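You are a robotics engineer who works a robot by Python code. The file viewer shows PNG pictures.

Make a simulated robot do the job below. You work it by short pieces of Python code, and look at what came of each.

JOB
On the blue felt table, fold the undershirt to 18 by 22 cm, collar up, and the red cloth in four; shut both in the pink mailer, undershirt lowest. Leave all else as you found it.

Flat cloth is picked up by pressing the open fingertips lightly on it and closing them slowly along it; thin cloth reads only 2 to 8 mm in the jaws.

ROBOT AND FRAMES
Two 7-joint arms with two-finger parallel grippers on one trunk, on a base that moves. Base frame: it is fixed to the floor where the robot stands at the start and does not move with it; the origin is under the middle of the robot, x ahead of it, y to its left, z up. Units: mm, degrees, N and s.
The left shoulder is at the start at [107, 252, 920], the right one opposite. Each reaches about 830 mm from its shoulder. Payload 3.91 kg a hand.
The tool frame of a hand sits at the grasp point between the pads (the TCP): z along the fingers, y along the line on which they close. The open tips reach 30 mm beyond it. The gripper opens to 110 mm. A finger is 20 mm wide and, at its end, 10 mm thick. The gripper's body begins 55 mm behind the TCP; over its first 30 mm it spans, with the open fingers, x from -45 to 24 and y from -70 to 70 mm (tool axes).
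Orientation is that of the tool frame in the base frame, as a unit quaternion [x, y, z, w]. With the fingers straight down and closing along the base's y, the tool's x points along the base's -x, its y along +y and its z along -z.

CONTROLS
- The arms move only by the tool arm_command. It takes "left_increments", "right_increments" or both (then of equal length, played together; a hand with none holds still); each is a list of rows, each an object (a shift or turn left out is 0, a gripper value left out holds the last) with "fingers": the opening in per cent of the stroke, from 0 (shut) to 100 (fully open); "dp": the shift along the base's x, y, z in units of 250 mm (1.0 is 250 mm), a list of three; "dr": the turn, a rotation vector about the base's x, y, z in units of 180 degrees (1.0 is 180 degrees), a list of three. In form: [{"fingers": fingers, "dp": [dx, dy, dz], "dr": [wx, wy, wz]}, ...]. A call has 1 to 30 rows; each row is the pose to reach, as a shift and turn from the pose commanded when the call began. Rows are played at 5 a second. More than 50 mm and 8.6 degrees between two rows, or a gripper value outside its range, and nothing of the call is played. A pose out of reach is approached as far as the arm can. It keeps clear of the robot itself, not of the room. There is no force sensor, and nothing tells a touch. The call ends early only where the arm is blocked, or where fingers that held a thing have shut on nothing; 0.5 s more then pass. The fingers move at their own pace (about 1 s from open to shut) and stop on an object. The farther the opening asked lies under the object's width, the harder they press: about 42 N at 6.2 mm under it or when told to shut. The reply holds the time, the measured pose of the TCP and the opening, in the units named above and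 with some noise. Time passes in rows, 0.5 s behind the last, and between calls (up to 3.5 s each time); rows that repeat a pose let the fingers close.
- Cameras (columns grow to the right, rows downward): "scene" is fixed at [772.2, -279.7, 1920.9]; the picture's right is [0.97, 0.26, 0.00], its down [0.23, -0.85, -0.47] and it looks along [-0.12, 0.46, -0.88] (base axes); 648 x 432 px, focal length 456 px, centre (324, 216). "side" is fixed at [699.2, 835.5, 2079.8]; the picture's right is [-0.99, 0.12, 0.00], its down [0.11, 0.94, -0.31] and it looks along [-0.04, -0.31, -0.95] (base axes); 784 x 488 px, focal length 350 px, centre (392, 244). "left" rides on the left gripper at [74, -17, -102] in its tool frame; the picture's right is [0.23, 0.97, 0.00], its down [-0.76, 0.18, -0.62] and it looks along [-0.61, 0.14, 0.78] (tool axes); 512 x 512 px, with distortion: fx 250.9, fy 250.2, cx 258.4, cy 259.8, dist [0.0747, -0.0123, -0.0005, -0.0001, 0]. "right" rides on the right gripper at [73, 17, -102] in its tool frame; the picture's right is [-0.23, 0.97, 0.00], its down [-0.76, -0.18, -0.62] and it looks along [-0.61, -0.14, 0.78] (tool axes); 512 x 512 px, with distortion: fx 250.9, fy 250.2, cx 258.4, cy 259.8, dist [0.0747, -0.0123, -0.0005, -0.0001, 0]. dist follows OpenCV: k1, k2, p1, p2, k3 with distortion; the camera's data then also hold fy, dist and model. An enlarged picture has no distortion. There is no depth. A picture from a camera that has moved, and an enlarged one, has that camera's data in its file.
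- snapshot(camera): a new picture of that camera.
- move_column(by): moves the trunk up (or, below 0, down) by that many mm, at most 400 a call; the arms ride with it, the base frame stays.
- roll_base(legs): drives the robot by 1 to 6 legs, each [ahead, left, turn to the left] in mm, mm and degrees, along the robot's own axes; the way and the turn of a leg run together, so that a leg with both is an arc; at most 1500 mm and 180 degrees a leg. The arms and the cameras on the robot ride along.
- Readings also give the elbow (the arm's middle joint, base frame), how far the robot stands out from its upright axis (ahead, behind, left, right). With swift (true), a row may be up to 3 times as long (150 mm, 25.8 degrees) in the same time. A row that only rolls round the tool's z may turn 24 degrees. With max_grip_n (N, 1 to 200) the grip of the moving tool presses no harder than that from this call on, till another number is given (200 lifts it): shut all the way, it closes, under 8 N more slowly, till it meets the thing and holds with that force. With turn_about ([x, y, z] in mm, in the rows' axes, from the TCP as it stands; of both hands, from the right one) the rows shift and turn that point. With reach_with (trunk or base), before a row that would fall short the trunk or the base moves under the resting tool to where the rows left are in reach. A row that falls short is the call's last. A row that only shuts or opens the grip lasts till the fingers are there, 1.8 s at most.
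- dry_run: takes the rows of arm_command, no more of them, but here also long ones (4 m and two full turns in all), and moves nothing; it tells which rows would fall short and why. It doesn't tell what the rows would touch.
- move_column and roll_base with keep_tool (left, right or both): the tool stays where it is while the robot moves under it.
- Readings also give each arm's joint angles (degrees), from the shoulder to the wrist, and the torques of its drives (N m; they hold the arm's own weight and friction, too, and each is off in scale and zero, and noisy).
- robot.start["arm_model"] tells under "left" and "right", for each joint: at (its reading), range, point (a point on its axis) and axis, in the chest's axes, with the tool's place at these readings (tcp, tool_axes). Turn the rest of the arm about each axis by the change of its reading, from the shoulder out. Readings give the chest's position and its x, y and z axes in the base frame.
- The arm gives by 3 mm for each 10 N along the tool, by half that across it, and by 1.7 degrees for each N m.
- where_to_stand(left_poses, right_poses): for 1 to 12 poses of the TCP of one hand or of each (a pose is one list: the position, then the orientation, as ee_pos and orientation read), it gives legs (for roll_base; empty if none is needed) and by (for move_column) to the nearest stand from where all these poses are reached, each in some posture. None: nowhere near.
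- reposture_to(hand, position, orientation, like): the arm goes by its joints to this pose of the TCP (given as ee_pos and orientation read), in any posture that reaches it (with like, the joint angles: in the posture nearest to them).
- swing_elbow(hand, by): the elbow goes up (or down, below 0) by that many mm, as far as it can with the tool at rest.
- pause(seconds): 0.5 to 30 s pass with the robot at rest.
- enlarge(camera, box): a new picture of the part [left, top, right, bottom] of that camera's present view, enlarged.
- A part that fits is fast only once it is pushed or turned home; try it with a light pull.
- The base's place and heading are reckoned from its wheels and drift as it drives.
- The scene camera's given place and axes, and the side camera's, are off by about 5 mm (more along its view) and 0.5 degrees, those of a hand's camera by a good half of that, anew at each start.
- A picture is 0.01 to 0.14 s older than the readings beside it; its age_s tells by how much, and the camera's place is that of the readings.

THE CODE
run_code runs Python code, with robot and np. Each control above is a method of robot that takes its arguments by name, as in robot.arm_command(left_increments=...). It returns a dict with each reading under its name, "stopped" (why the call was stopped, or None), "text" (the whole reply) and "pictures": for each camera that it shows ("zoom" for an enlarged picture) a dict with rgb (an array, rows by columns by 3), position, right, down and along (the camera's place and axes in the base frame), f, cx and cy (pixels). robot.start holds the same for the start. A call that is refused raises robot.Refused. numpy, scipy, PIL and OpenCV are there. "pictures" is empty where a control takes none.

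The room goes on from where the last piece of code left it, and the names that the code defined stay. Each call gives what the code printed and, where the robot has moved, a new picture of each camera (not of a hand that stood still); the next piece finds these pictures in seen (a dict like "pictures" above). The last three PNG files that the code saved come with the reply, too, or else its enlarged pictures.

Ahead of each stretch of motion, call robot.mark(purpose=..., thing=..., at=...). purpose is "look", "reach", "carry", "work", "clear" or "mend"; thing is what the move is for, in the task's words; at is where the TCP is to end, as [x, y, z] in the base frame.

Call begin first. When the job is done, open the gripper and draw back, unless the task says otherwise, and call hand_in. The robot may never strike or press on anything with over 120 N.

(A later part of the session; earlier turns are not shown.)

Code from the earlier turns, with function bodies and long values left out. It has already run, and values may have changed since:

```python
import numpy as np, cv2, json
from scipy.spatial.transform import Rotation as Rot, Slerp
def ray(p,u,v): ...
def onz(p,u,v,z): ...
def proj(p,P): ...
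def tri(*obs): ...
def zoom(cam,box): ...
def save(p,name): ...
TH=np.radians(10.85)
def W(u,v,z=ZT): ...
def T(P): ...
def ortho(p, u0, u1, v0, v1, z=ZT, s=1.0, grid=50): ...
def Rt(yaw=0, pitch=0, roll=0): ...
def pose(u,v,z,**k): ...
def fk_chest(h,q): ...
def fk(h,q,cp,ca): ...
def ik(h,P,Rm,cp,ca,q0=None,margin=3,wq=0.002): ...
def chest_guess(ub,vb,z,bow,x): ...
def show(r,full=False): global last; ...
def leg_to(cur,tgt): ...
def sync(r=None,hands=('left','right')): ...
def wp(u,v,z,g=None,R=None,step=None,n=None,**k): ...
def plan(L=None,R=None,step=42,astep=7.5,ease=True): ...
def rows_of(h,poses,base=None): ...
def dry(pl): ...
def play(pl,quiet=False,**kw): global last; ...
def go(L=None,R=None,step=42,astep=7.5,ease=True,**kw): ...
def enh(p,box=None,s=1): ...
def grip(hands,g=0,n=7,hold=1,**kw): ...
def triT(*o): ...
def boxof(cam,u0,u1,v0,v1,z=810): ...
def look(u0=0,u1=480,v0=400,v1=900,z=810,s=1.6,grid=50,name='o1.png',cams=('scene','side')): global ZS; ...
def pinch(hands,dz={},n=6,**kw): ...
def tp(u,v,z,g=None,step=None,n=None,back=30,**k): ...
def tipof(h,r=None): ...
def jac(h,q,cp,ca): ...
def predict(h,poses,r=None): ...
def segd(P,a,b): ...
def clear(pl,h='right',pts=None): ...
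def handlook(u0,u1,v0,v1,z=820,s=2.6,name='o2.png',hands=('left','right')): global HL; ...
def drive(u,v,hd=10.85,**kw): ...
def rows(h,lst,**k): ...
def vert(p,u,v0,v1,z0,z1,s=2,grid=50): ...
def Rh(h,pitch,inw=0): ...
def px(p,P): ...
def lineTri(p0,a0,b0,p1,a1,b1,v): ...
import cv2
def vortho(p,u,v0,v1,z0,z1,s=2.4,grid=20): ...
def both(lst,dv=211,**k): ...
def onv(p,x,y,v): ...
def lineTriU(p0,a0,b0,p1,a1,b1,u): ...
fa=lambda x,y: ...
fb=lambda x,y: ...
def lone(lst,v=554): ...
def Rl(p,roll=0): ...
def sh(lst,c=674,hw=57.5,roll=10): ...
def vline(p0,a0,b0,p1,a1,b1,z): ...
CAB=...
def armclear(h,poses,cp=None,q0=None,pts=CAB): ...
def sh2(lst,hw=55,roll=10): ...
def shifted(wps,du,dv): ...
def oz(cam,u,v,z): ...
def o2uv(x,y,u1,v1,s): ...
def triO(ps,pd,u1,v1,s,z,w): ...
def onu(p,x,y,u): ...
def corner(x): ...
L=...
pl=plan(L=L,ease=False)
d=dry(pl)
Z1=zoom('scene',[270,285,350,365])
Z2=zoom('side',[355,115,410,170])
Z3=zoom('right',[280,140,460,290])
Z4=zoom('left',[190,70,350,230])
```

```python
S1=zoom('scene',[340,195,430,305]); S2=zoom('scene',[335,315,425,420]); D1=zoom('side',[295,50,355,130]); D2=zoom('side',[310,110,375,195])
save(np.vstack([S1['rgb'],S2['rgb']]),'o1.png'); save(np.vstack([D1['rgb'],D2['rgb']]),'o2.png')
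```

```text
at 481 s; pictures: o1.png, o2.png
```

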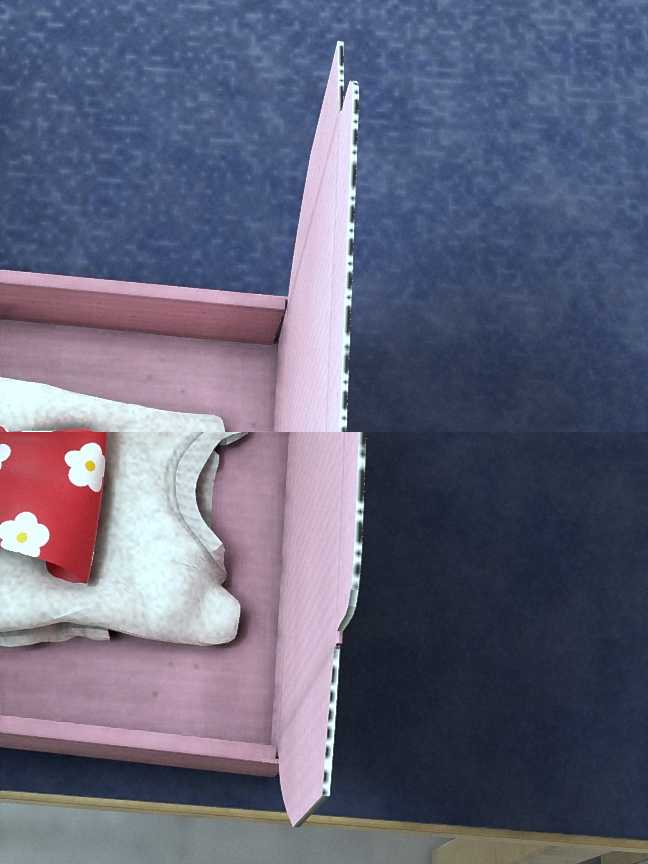

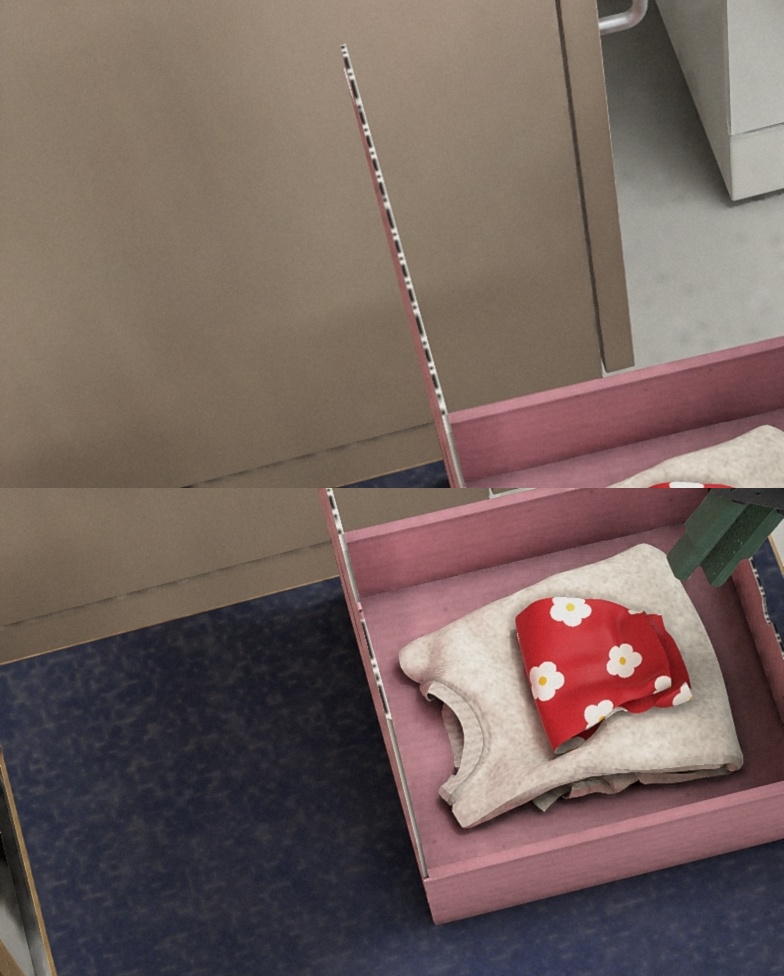

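```python
print('L flap top outer',triT((S1,341,42),(D2,389,230)))
print('L flap top inner',triT((S1,342,110),(D2,360,124)))
print('R flap top outer',triT((S2,327,364),(D1,343,46)))
print('L wall rear outer top',triT((S1,286,297),(D2,429,405)))
print('R wall rear',triT((S2,277,313),(D1,449,414)))
F1=zoom('scene',[235,250,295,300]); F2=zoom('scene',[225,355,285,405]); G1=zoom('side',[395,145,435,185]); G2=zoom('side',[380,90,420,125])
save(np.vstack([F1['rgb'],F2['rgb']]),'o1.png'); save(np.vstack([G1['rgb'],G2['rgb']]),'o2.png')
```

```text
L flap top outer (array([ 323.5,  345.7, 1121.5]), [0.6, 0.6])
L flap top inner (array([ 321.5,  293.1, 1146.3]), [0.0, 0.0])
R flap top outer (array([ 309.5,  -28.6, 1133.2]), [0.1, 0.1])
L wall rear outer top (array([322.2, 309.4, 858.3]), [0.3, 0.3])
R wall rear (array([306.8,  23.8, 877.5]), [3.9, 3.9])
at 481 s; pictures: o1.png, o2.png
```

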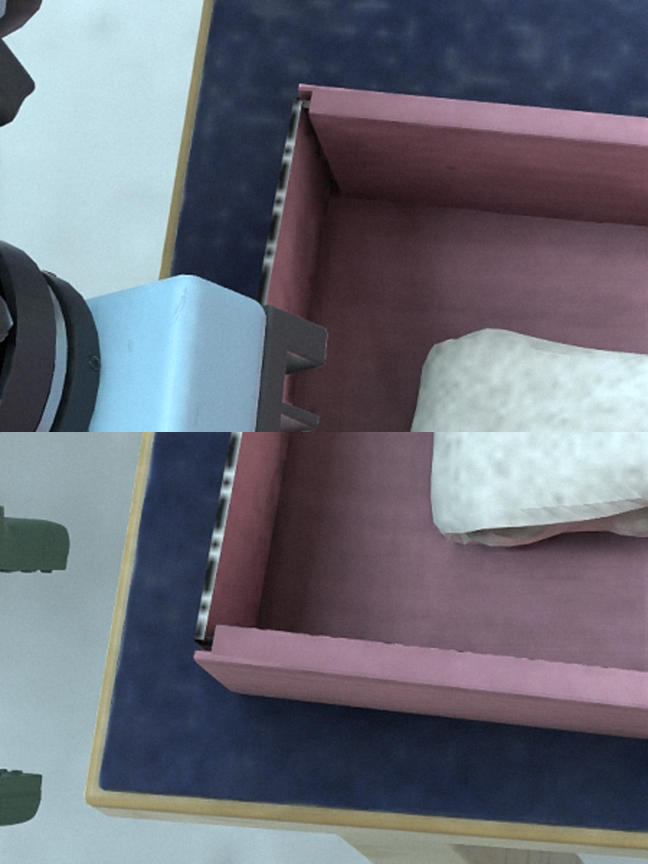

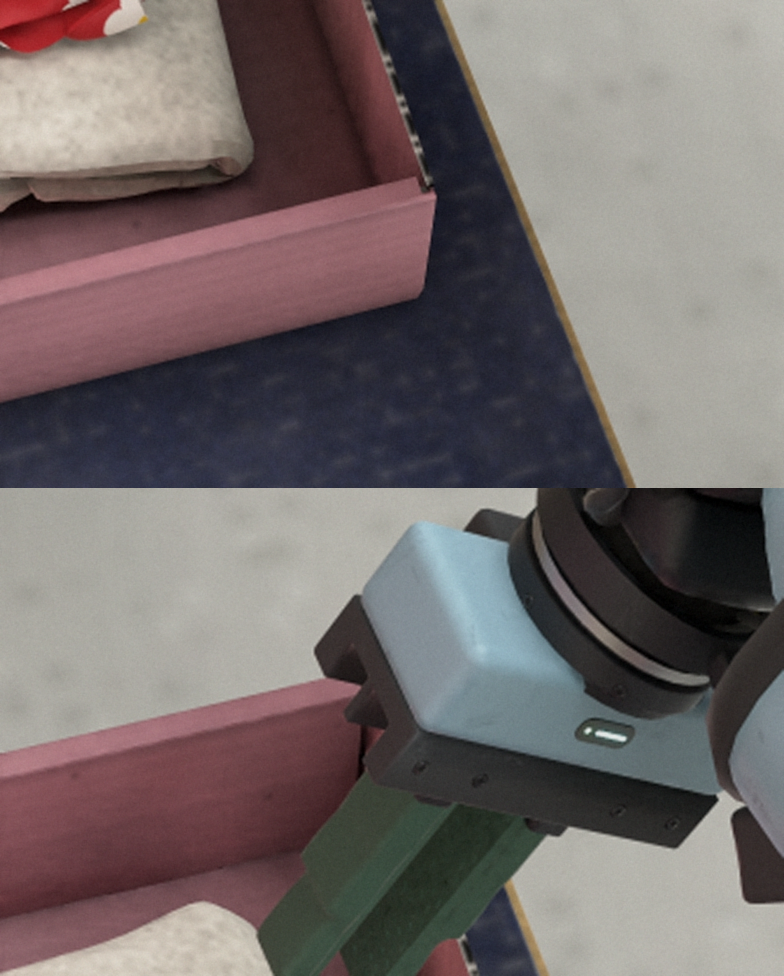

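```python
FL=triT((F1,299,86),(G1,436,194)); print('front left',FL)
for nm,p,x,y in(('FL',F1,299,86),('FR',F2,194,222),('RL',S1,286,297),('RR',S2,277,324)): print(nm,T(onz(p,x,y,864)))
print('R flap rear corner',[onv(S2,294,394,v).tolist() for v in(-24,-28,-32)])
robot.mark(purpose='reach',thing='pink mailer, dust flaps',at=W(300,335,1120).tolist())
r=robot.move_column(by=100); show(r); sync(r); print(tipof('left'),tipof('right'))
```

```text
front left (array([ 38.1, 314.5, 868.1]), [1.2, 1.2])
FL [ 38.6 315.9 864. ]
FR [ 28.3  26.9 864. ]
RL [322. 307. 864.]
RR [311.9  19.6 864. ]
R flap rear corner [[312.1, -24.0, 966.7], [308.3, -28.0, 1007.8], [304.5, -32.0, 1048.8]]
t 482.6 stopped: None
left T [  62.5  165.2 1047.6] gap 20.2 q [77.7, -11.0, -70.3, 64.9, 27.5, -89.0, -20.9] elb [-177.7  438.3 1155.1]
right T [ -14.9    4.6 1070. ] gap 43.7 q [66.6, 54.0, -51.5, 111.2, 69.0, -86.9, 49.1] elb [-297.3 -228.3 1160.9]
base [-4.5, -23.2, 10.3] chest [-503.6  280.9 1259.5] bow 8.0 [-510.0, 4.0]
[  80.1  165.8 1023.3] [  -4.8    9.5 1042.2]
at 483 s; pictures: scene, right, left, side
```

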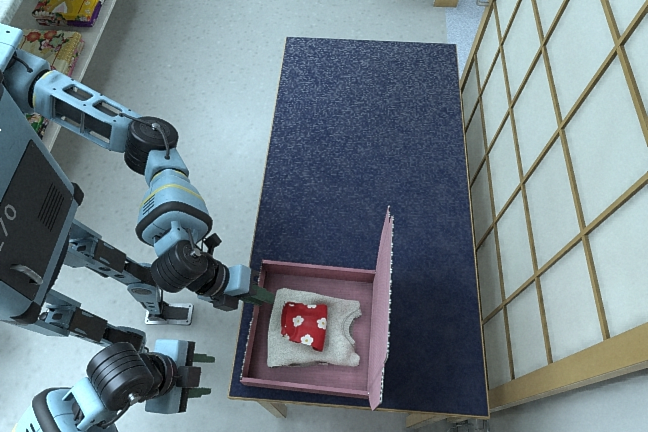

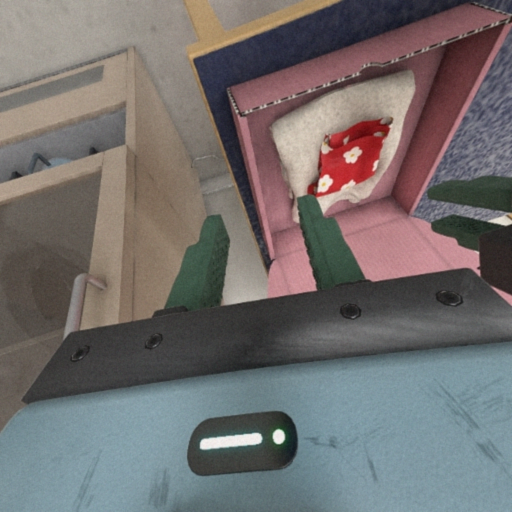

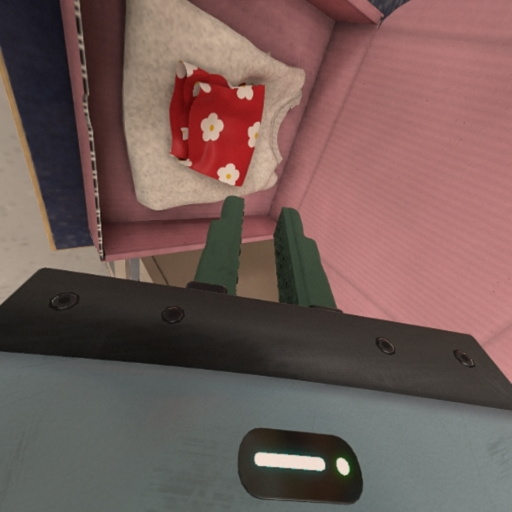

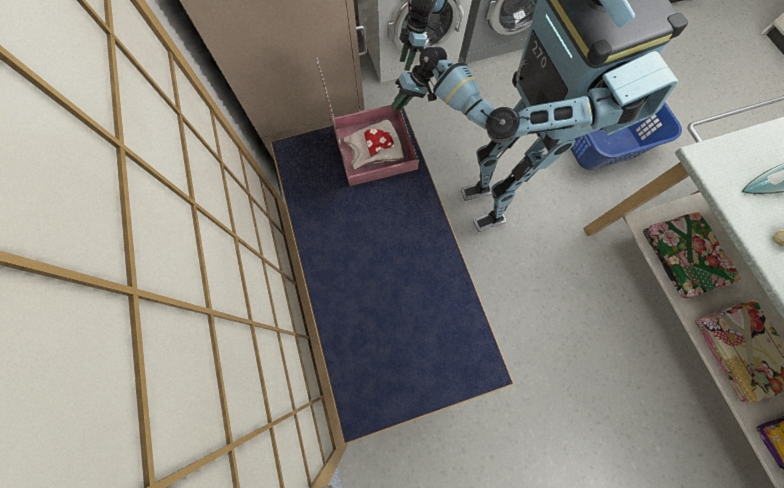

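```python
BY=-1.85
BOX=dict(H=np.array([315.5,163.3,866.]),yaw=BY)
def bframe(B):
    Rb=Rot.from_euler('z',B['yaw'],degrees=True); Rw=Rot.from_rotvec([0,0,TH])*Rb
    return W(*B['H']),Rw
def lidpt(B,th,a,l,n=0):
    # a along lid from hinge, l to the left, n out of the inner face
    o,Rw=bframe(B); t=np.radians(th)
    ea=np.array([-np.cos(t),0,np.sin(t)]); en=np.array([-np.sin(t),0,-np.cos(t)])
    return o+Rw.apply(np.multiply.outer(a,ea)+np.multiply.outer(l,[0,1,0])+np.multiply.outer(n,en))
def lortho(p,B,th,a0=-20,a1=360,l0=-210,l1=210,s=1.8,grid=20):
    ls=np.arange(l1,l0,-1/s); As=np.arange(a1,a0,-1/s); Lm,Am=np.meshgrid(ls,As)
    P=lidpt(B,th,Am.ravel(),Lm.ravel(),np.zeros(Am.size))
    q=proj(p,P).astype(np.float32); X=(P-p['position']); dz=X@np.array(p['along']); bad=(dz<5)|(np.linalg.norm(X,axis=1)>dz*1.9); q[bad]=-99
    im=cv2.remap(np.ascontiguousarray(p['rgb']),q[:,0].reshape(Lm.shape),q[:,1].reshape(Lm.shape),cv2.INTER_CUBIC)
    for v in range(int(np.ceil(l0/grid)*grid),int(l1),grid):
        x=int((l1-v)*s); im[:,x:x+1]=(im[:,x:x+1]*0.75+np.array([60,60,0])).astype(np.uint8)
        if v%(2*grid)==0: cv2.putText(im,str(v),(x+2,12),0,0.4,(0,255,0),1)
    for z in range(int(np.ceil(a0/grid)*grid),int(a1),grid):
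        y=int((a1-z)*s); im[y:y+1]=(im[y:y+1]*0.75+np.array([60,60,0])).astype(np.uint8); cv2.putText(im,str(z),(2,y-2),0,0.4,(0,255,0),1)
    return im
BH=dict(H=BOX['H']+np.array([-6,0,0]),yaw=BY)
save(np.hstack([lortho(seen['left'],BH,90),lortho(seen['right'],BH,90)]),'o2.png')
save(lortho(zoom('scene',[345,195,425,420]),BOX,90),'o1.png')
```

```text
at 483 s; pictures: o2.png, o1.png
```

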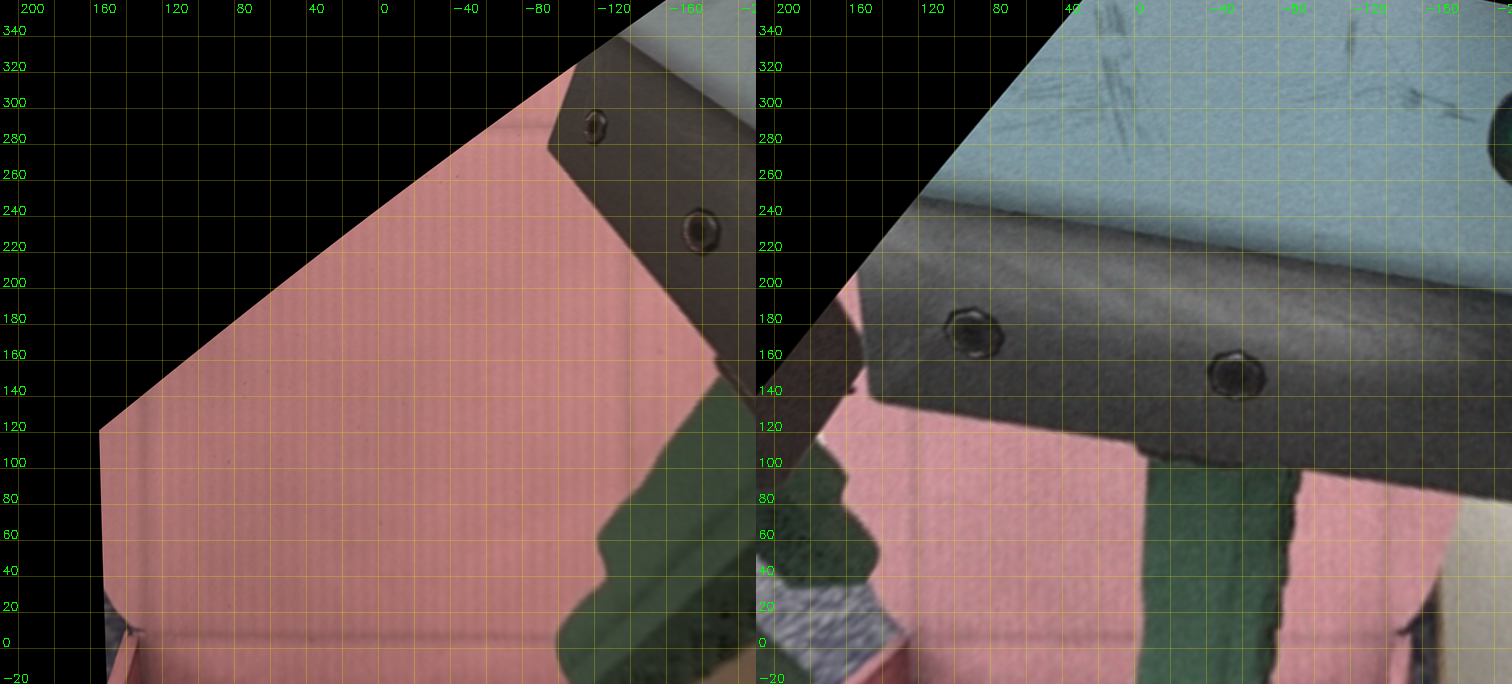

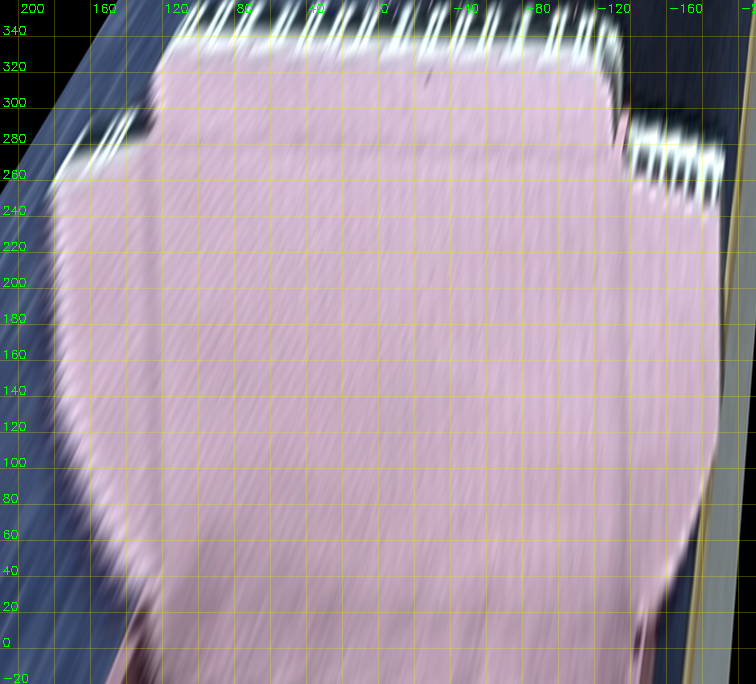

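```python
LC=133.
def dust(B,s,th,phi,a=222,b=26,rho=28,back=0,g=None,step=None,n=None,dm=0):
    o,Rw=bframe(B); t=np.radians(th); f=np.radians(phi); r_=np.radians(rho)
    ea=Rw.apply([-np.cos(t),0,np.sin(t)]); en=Rw.apply([-np.sin(t),0,-np.cos(t)]); el=Rw.apply([0,1,0])
    eb=s*np.cos(f)*el+np.sin(f)*en; m=-s*np.sin(f)*el+np.cos(f)*en
    z=-np.cos(r_)*ea-np.sin(r_)*eb; x=np.cos(r_)*eb-np.sin(r_)*ea; y=np.cross(z,x)
    tip=o+s*LC*el+a*ea+b*eb+dm*m
    return dict(p=tip-(30+back)*z,R=Rot.from_matrix(np.stack([x,y,z],1)),g=g,step=step,n=n)
def seqs(B,TF=60):
    Lp=[dust(B,1,90,0,back=70,g=30)]; Rp=[dust(B,-1,TF,0,back=70,g=30)]
    L=[dust(B,1,90,0,g=30)]+[dust(B,1,t,0,g=8) for t in np.linspace(90,TF,4)[1:]]+[None]+[dust(B,1,TF,f) for f in range(15,121,15)]
    Rr=[None]*4+[dust(B,-1,TF,0)]+[dust(B,-1,TF,f,g=8) for f in range(15,121,15)]
    return Lp,Rp,L,Rr
b=last['robot x, y, heading']; b0=T([b[0],b[1],0]); print(b0)
for bu,bv,TF in((-270,290,62),(-290,320,62),(-280,330,66)):
    du,dv=bu-b0[0],bv-b0[1]
    Lp,Rp,L,Rr=seqs(BH,TF)
    pl=plan(L=shifted(Lp+L,du,dv),R=shifted(Rp+Rr,du,dv)); print(bu,bv,TF); d=dry(pl)
    off=W(du,dv,0)-W(0,0,0)
    c,o=armclear('right',[dict(p=x['p']+off,R=x['R']) for x in pl['right']],cp=np.array(last['chest position'])+off)
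    ol=predict('left',pl['left'])
    print('  cab',min(c[12:]),'R q4 max',max(x[0][3] for x in o).round(),'L q4 min',min(x[0][3] for x in ol).round(),o[-1][0].round(),ol[-1][0].round())
```

```text
[-490.3  281.1    0. ]
-270 290 62
dry 37 rows: every row is in reach
  cab 5 R q4 max 140.0 L q4 min 57.0 [  42.   36.  -44.  136.    1. -108.   81.] [  33.  -14.  -47.  110.  -40. -106.   60.]
-290 320 62
dry 37 rows: every row is in reach
  cab 5 R q4 max 136.0 L q4 min 44.0 [  42.   42.  -42.  133.    7. -102.   82.] [  37.  -18.  -47.  102.  -39. -104.   64.]
-280 330 66
dry 37 rows: every row is in reach
  cab -14 R q4 max 135.0 L q4 min 48.0 [  48.   45.  -43.  132.   16. -103.   83.] [  43.  -18.  -49.   98.  -32. -110.   66.]
at 483 s; pictures: scene, side
```

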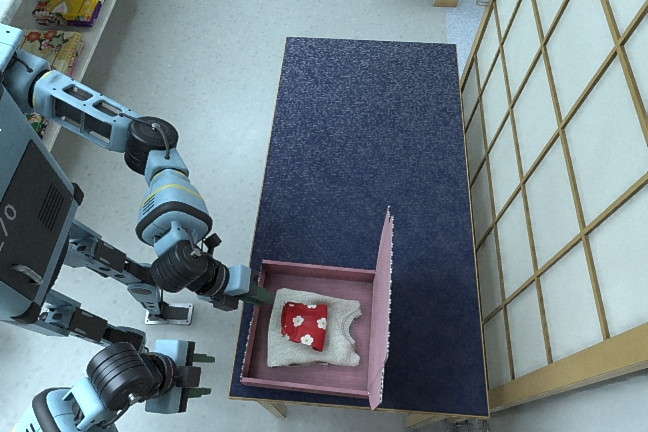

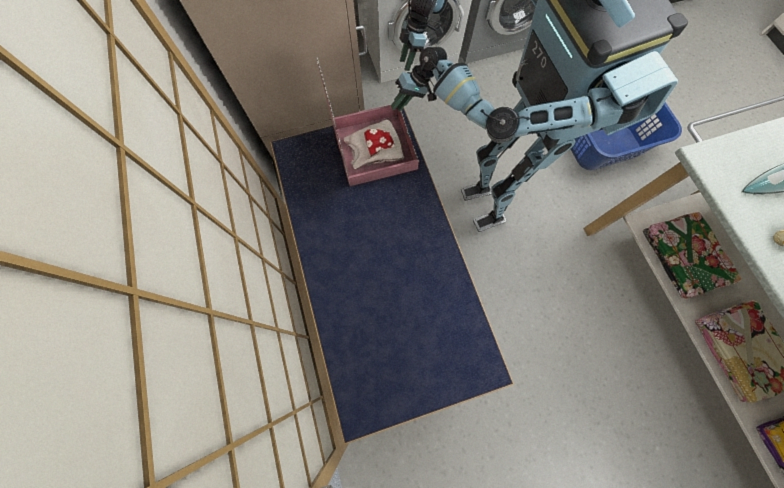

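```python
def rho_of(f,r0): return r0+(28-r0)*min(1,f/90)
def seqs(B,TF=60):
    Lp=[dust(B,1,90,0,back=70,g=30,rho=28,b=28)]; Rp=[dust(B,-1,TF,0,back=65,g=30,rho=14,b=30)]
    L=[dust(B,1,90,0,g=30,b=28)]+[dust(B,1,t,0,g=8,b=28) for t in np.linspace(90,TF,4)[1:]]+[None]+[dust(B,1,TF,f,b=28) for f in range(15,121,15)]
    Rr=[None]*4+[dust(B,-1,TF,0,rho=14,b=30)]+[dust(B,-1,TF,f,g=8,rho=rho_of(f,14),b=30) for f in range(15,121,15)]
    return Lp,Rp,L,Rr
for bu,bv,TF in((-290,310,58),(-300,310,55),(-300,330,55)):
    du,dv=bu-b0[0],bv-b0[1]
    Lp,Rp,L,Rr=seqs(BH,TF)
    pl=plan(L=shifted(Lp+L,du,dv),R=shifted(Rp+Rr,du,dv)); print(bu,bv,TF); d=dry(pl)
    off=W(du,dv,0)-W(0,0,0)
    c,o=armclear('right',[dict(p=x['p']+off,R=x['R']) for x in pl['right']],cp=np.array(last['chest position'])+off)
    ol=predict('left',pl['left'])
    print('  cab',c[10:],'R q4 max',max(x[0][3] for x in o).round(),'L q4 min',min(x[0][3] for x in ol).round(),o[14][1],o[14][2])
```

```text
-290 310 58
dry 38 rows: every row is in reach
  cab [80, 80, 78, 78, 78, 78, 78, 78, 78, 73, 67, 71, 75, 82, 90, 99, 110, 122, 134, 145, 150, 154, 157, 157, 156, 154, 153, 152] R q4 max 139.0 L q4 min 45.0 [-187.6 -259.7 1221.3] [  38.   -59.9 1288.8]
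-300 310 55
dry 38 rows: every row is in reach
  cab [95, 95, 93, 93, 93, 93, 93, 93, 93, 90, 81, 82, 87, 93, 101, 110, 121, 132, 143, 150, 156, 162, 167, 170, 172, 173, 174, 174] R q4 max 138.0 L q4 min 39.0 [-209.7 -263.5 1224.1] [  16.2  -59.2 1274.4]
-300 330 55
dry 38 rows: every row is in reach
  cab [99, 97, 94, 93, 93, 93, 93, 93, 93, 90, 82, 83, 87, 93, 101, 110, 121, 133, 145, 154, 161, 168, 173, 177, 178, 178, 177, 177] R q4 max 138.0 L q4 min 36.0 [-224.4 -247.7 1231.1] [  16.2  -59.2 1274.4]
at 483 s; pictures: scene, side
```

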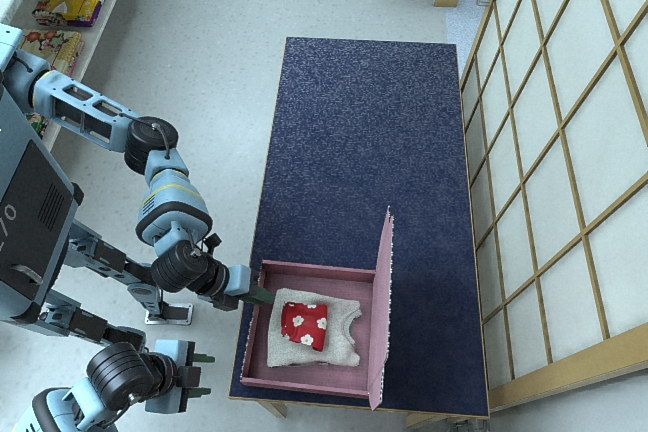

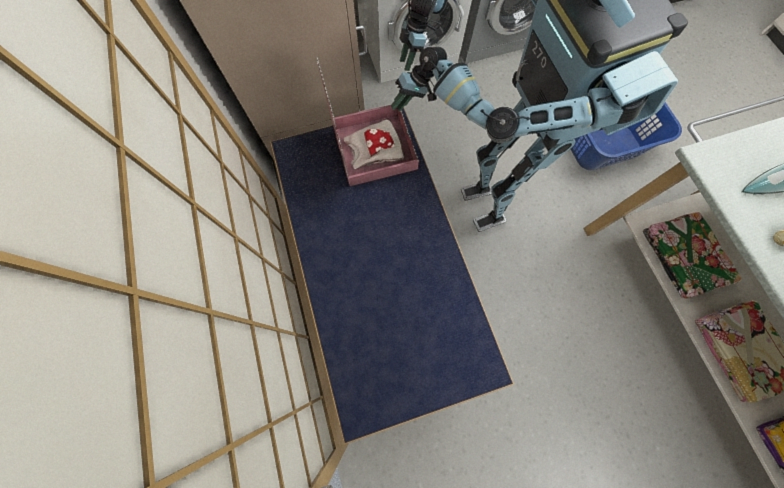

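```python
TF=58; du,dv=-290-b0[0],310-b0[1]
pl=plan(L=shifted([dust(BH,1,90,0,back=85,g=32,b=28)],du,dv),R=shifted([dust(BH,-1,TF,0,back=65,g=32,rho=14,b=30)],du,dv)); d=dry(pl)
if 'every row' in d['text']:
    r=play(pl)
    sh_=np.array([du,dv,0]); e=T(r['right_elbow'])+sh_; w=T(np.array(r['right_ee_pos'])-190*Rot.from_quat(r['right_orientation']).as_matrix()[:,2])+sh_
    cl=segd(CAB,e,w)-66; print('after drive',e,w,cl)
    if cl>45 and not r.get('stopped'):
        r=drive(-290,310); print(tipof('left'),tipof('right'))
        HL={k:robot.snapshot(camera=k)['pictures'][k] for k in('left','right')}
        save(np.hstack([lortho(HL['left'],BH,90),lortho(HL['right'],BH,90)]),'o2.png')
```

```text
dry 14 rows: every row is in reach
left at [ 115.2  349.6 1190.8] err [-0.9  0.3  1.3] 0.3 gap 32.1 q [91, 5, -38, 44, 70, -104, -58] tq [24.79, 0.37, 1.41, 4.54]
right at [ -64.2  -46.3 1135.3] err [-1.  -0.2  2.9] 0.7 gap 31.5 q [68, 75, -49, 125, 77, -71, -45] tq [10.72, 4.62, 8.05, -0.74]
  t 485.9 chest [-504.7  280.7 1259.6]
after drive [-188.9 -259.1 1220. ] [  37.9  -62.2 1291.6] 76.27100425981388
t 488.2 stopped: None
left T [ 319.1  380.4 1192.2] gap 32.1 q [91.1, 4.5, -37.7, 43.4, 70.0, -103.8, -58.0] elb [  56.3  568.7 1241.1]
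right T [ 140.   -14.3 1136. ] gap 31.5 q [67.7, 75.0, -49.2, 125.5, 76.6, -71.8, -44.4] elb [-183.5 -255.9 1219. ]
base [187.7, 46.9, 10.3] chest [-300.7  312.4 1259.8] bow 7.9 [-510.0, 4.0]
base T [-288.4  313.8    0. ] [200.1, 30.8, 0.0]
[ 318.6  366.4 1165.7] [ 155.7   -7.5 1111.3]
at 488 s; pictures: scene, right, left, side, o2.png
```

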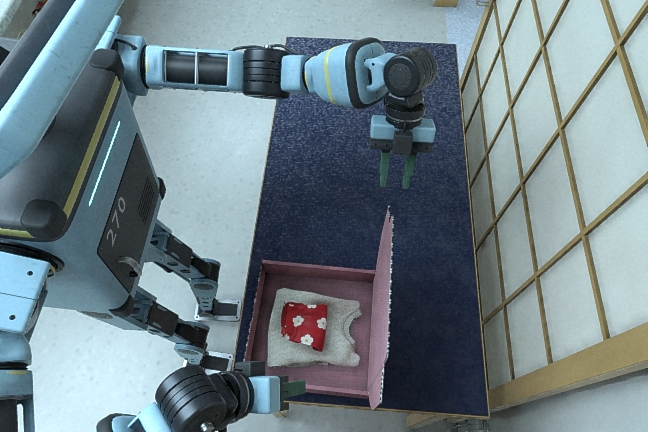

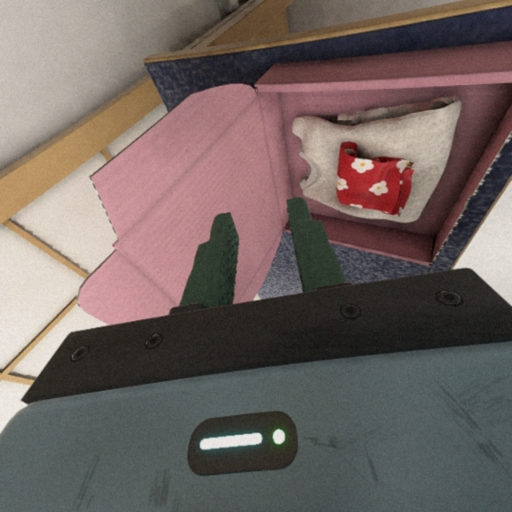

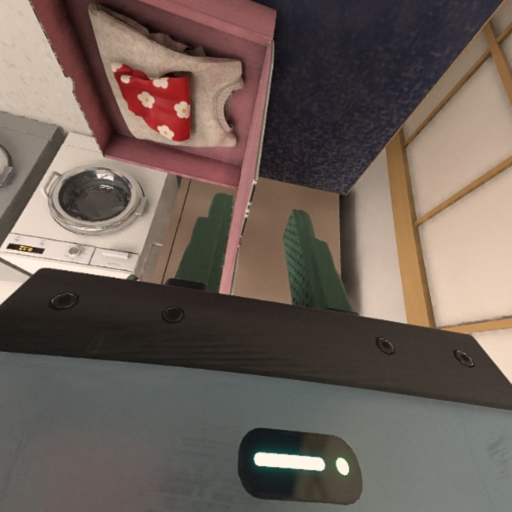

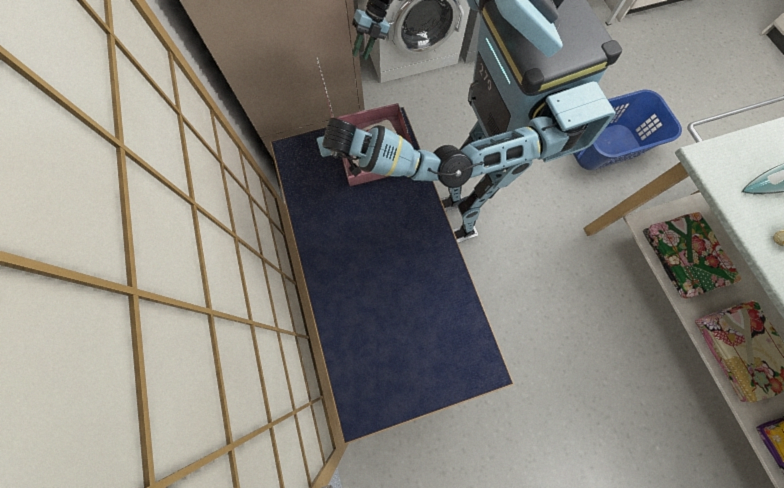

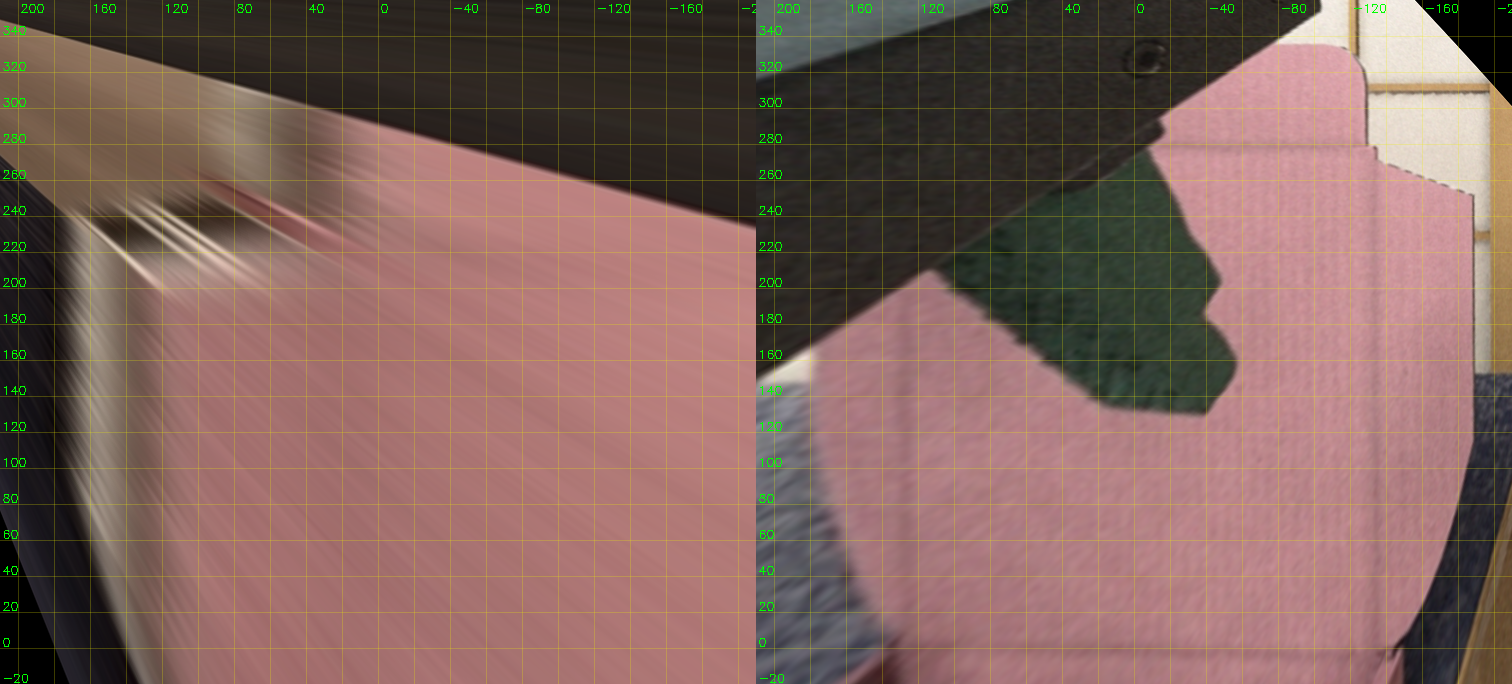

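```python
ZL=zoom('left',[190,20,330,240]); save(ZL['rgb'],'o1.png')
save(np.hstack([ortho(HL['left'],0,360,-20,340,z=864,s=2.1,grid=20),ortho(HL['right'],0,360,-20,340,z=864,s=2.1,grid=20)]),'o2.png')
```

```text
at 488 s; pictures: o1.png, o2.png
```

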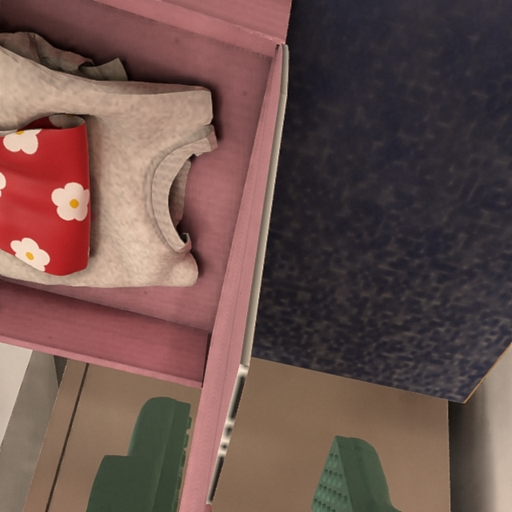

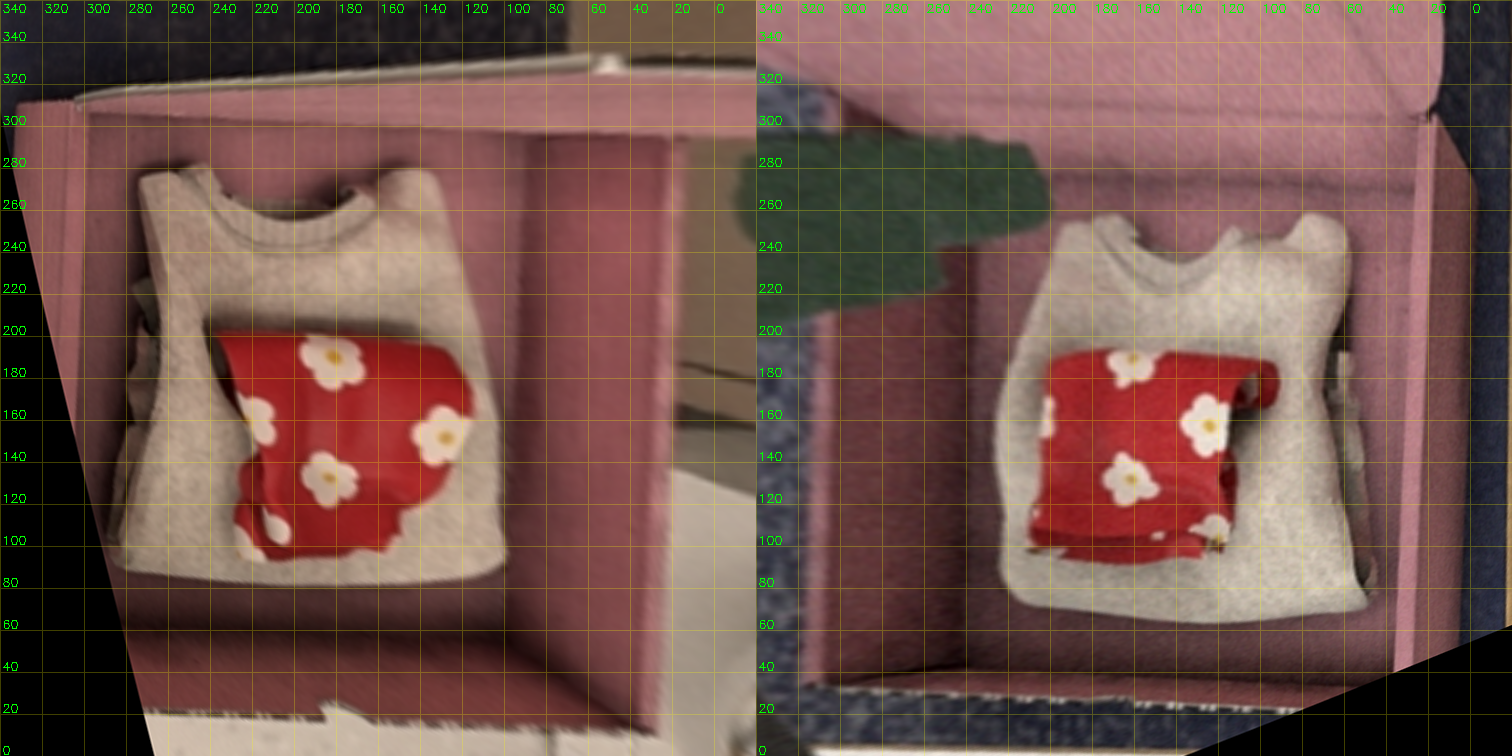

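```python
print([onv(ZL,244,368,v).tolist() for v in(342,346,350)],[onv(ZL,213,500,v).tolist() for v in(288,292,296)])
BL=dict(H=np.array([305.,161.5,866.]),yaw=-2.0); BR=dict(H=np.array([309.5,161.,866.]),yaw=-2.0); LC=130.5
for nm,B,p in(('L',BL,ZL),):
    print(proj(p,lidpt(B,90,np.array([252,271,0.]),np.array([185.5,130.5,135.]),np.zeros(3))).round())
print(T(lidpt(BL,90,np.array([252.]),np.array([185.5]),np.zeros(1))[0]))
```

```text
[[313.0, 342.0, 1116.5], [312.7, 346.0, 1120.0], [312.5, 350.0, 1123.5]] [[311.7, 288.0, 1134.2], [311.5, 292.0, 1136.4], [311.4, 296.0, 1138.6]]
[[241. 360.]
 [207. 501.]
 [278.  63.]]
[ 311.5  346.9 1118. ]
at 488 s; pictures: none, as the robot has not moved
```

```python
BL['H'][0]=306.
robot.mark(purpose='reach',thing='pink mailer, left dust flap',at=dust(BL,1,90,0,b=28)['p'].tolist())
pl=plan(L=[dust(BL,1,90,0,b=28,back=55,g=30,step=22),dust(BL,1,90,0,b=28,g=22,step=22),dust(BL,1,90,0,b=28,g=7,n=2)]); d=dry(pl)
if 'every row' in d['text']:
    for x in pl['left'][:-1]: x['g']=max(x['g'],13)
    r=play(pl)
    a=zoom('left',[200,150,320,290]); save(a['rgb'],'o2.png')
```

```text
dry 8 rows: every row is in reach
left at [ 312.6  333.4 1113.6] err [ 0.6 -0.6 -0.9] 0.2 gap 6.3 q [83, 2, -40, 47, 67, -97, -56] tq [23.6, 1.07, 1.34, 4.79]
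  t 490.1 chest [-300.1  312.5 1259.8]
at 490 s; pictures: scene, left, side, o2.png
```

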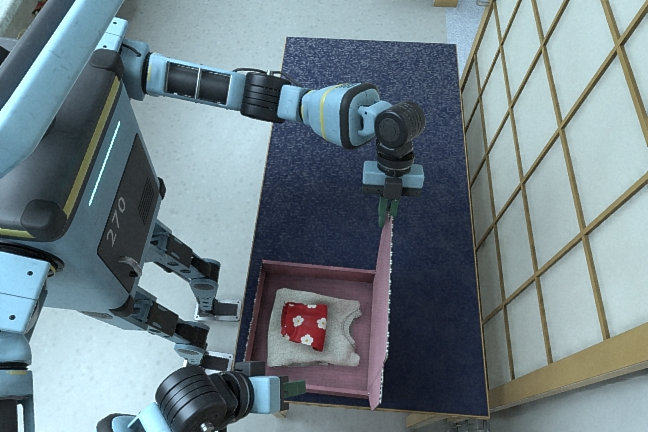

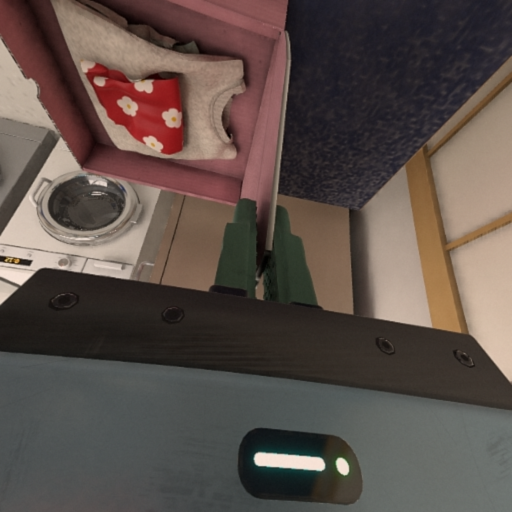

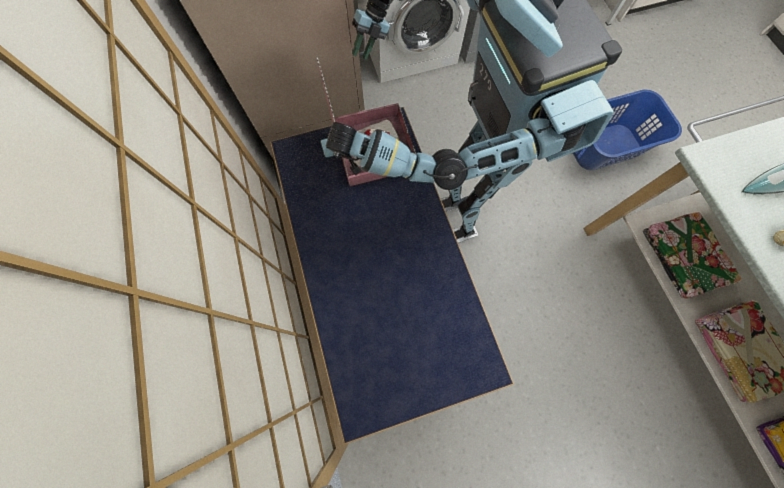

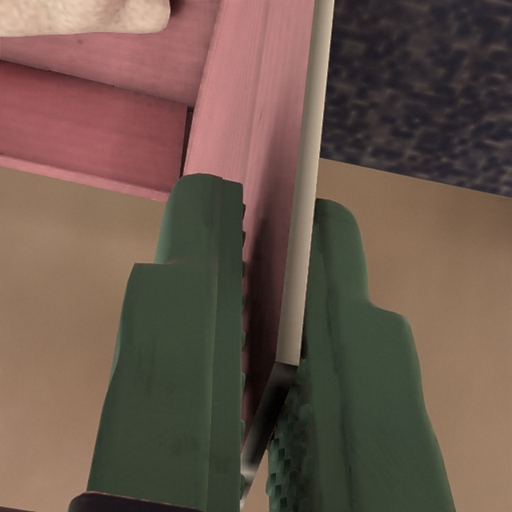

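```python
robot.mark(purpose='work',thing='pink mailer, tilt the lid',at=dust(BL,1,TF,0,b=28)['p'].tolist())
r=go(L=[dust(BL,1,t,0,b=28,step=18) for t in(85,80,75)])
look(0,380,-60,380,z=864,s=1.7,grid=20)
save(lortho(robot.snapshot(camera='right')['pictures']['right'],BR,75),'o2.png')
```

```text
left at [ 248.7  336.7 1106.2] err [1.  0.5 0.2] 0.3 gap 6.5 q [68, 13, -41, 88, 60, -93, -43] tq [20.32, 0.62, 2.43, 3.95]
  t 491.6 chest [-300.   312.5 1259.8]
at 492 s; pictures: scene, left, side, o1.png, o2.png
```

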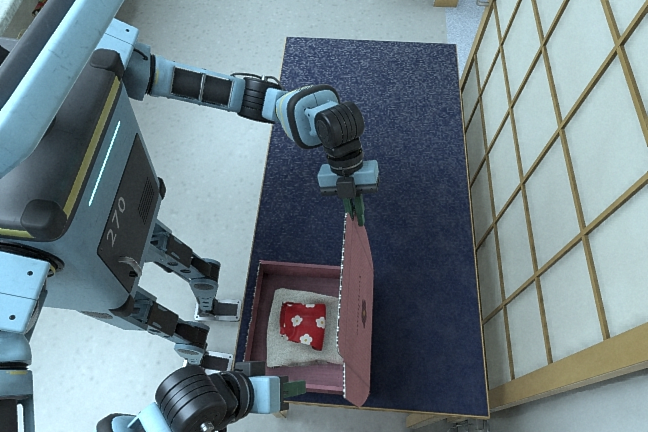

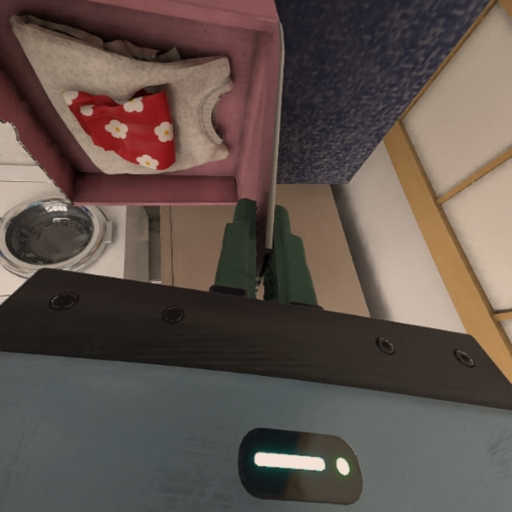

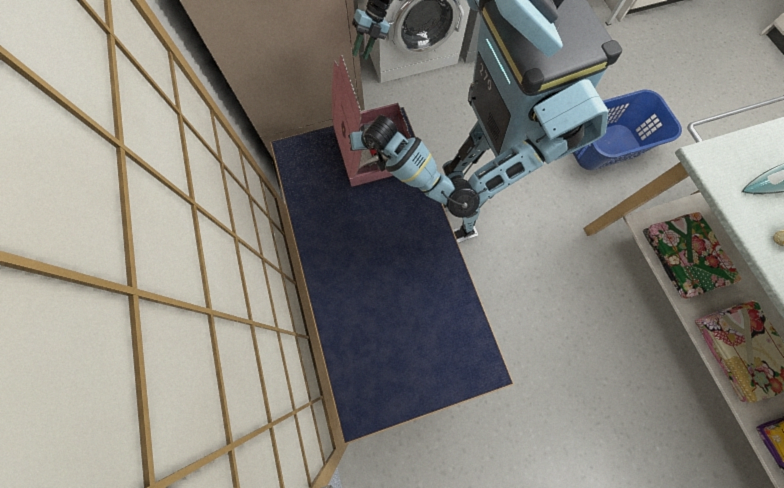

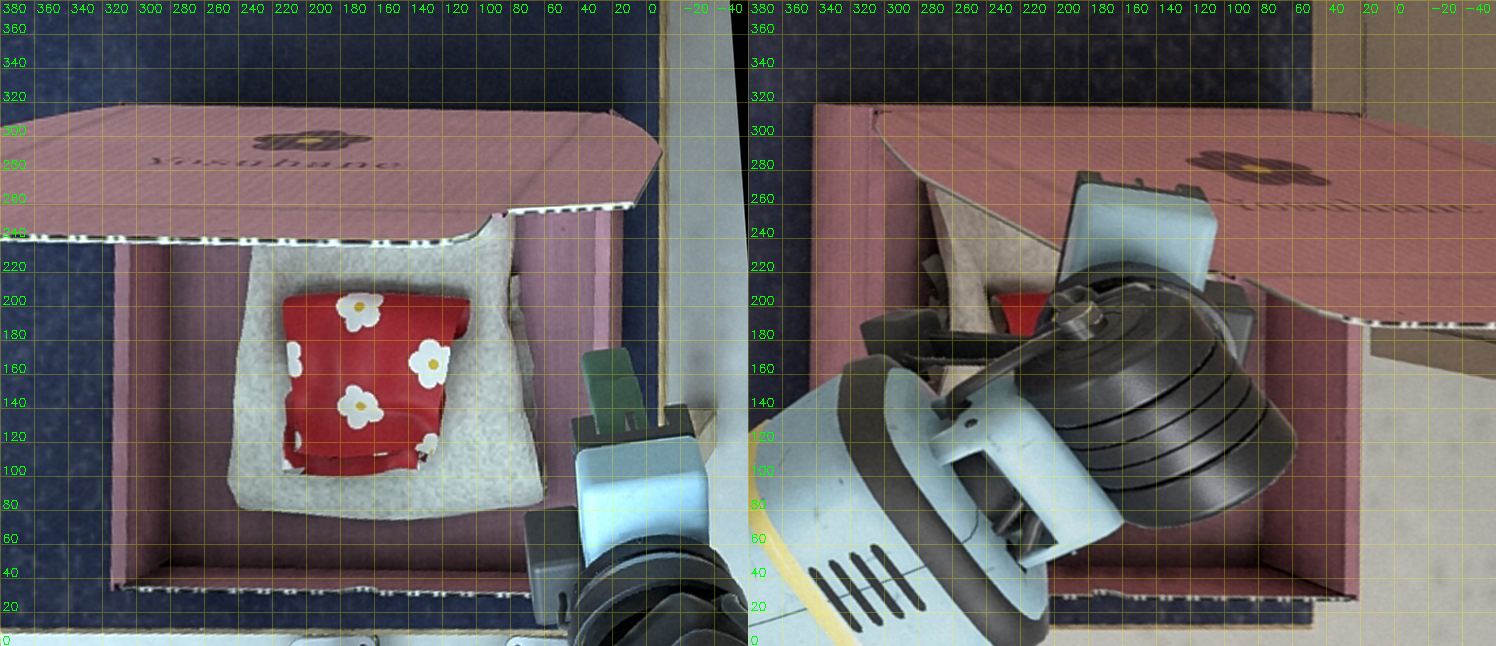

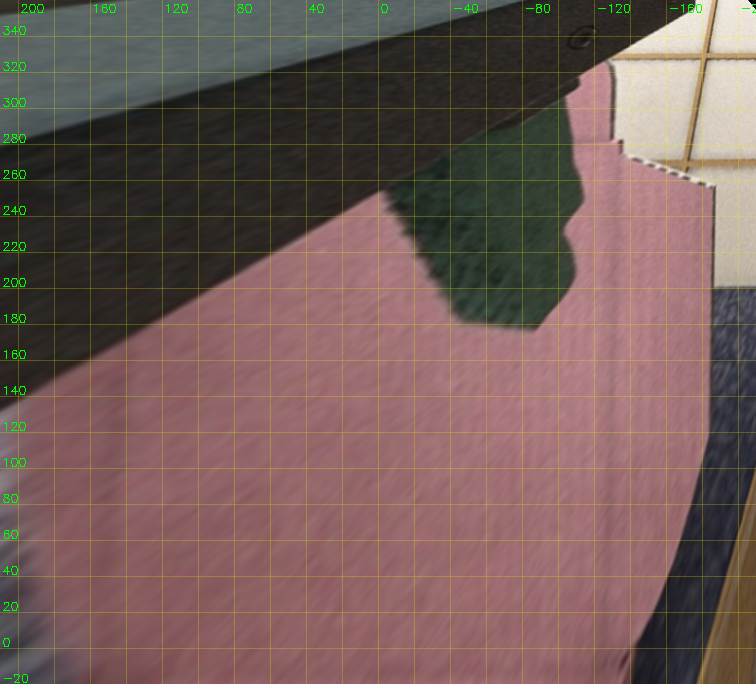

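```python
BL=dict(H=np.array([305.5,161.8,866.]),yaw=-1.2); BR=dict(H=np.array([309.,161.3,866.]),yaw=-1.2)
r=go(L=[dust(BL,1,t,0,b=28,step=18) for t in(70,64,58)])
look(0,380,-60,380,z=864,s=1.7,grid=20)
ZR=zoom('right',[170,60,350,300]); save(ZR['rgb'],'o2.png')
```

```text
left at [ 178.   336.9 1076.3] err [ 0.5 -0.2 -0.4] 0.3 gap 6.5 q [55, 21, -46, 115, 44, -86, -35] tq [17.01, 1.0, 3.06, 3.26]
  t 493.3 chest [-300.2  312.6 1259.7]
at 493 s; pictures: scene, left, side, o1.png, o2.png
```

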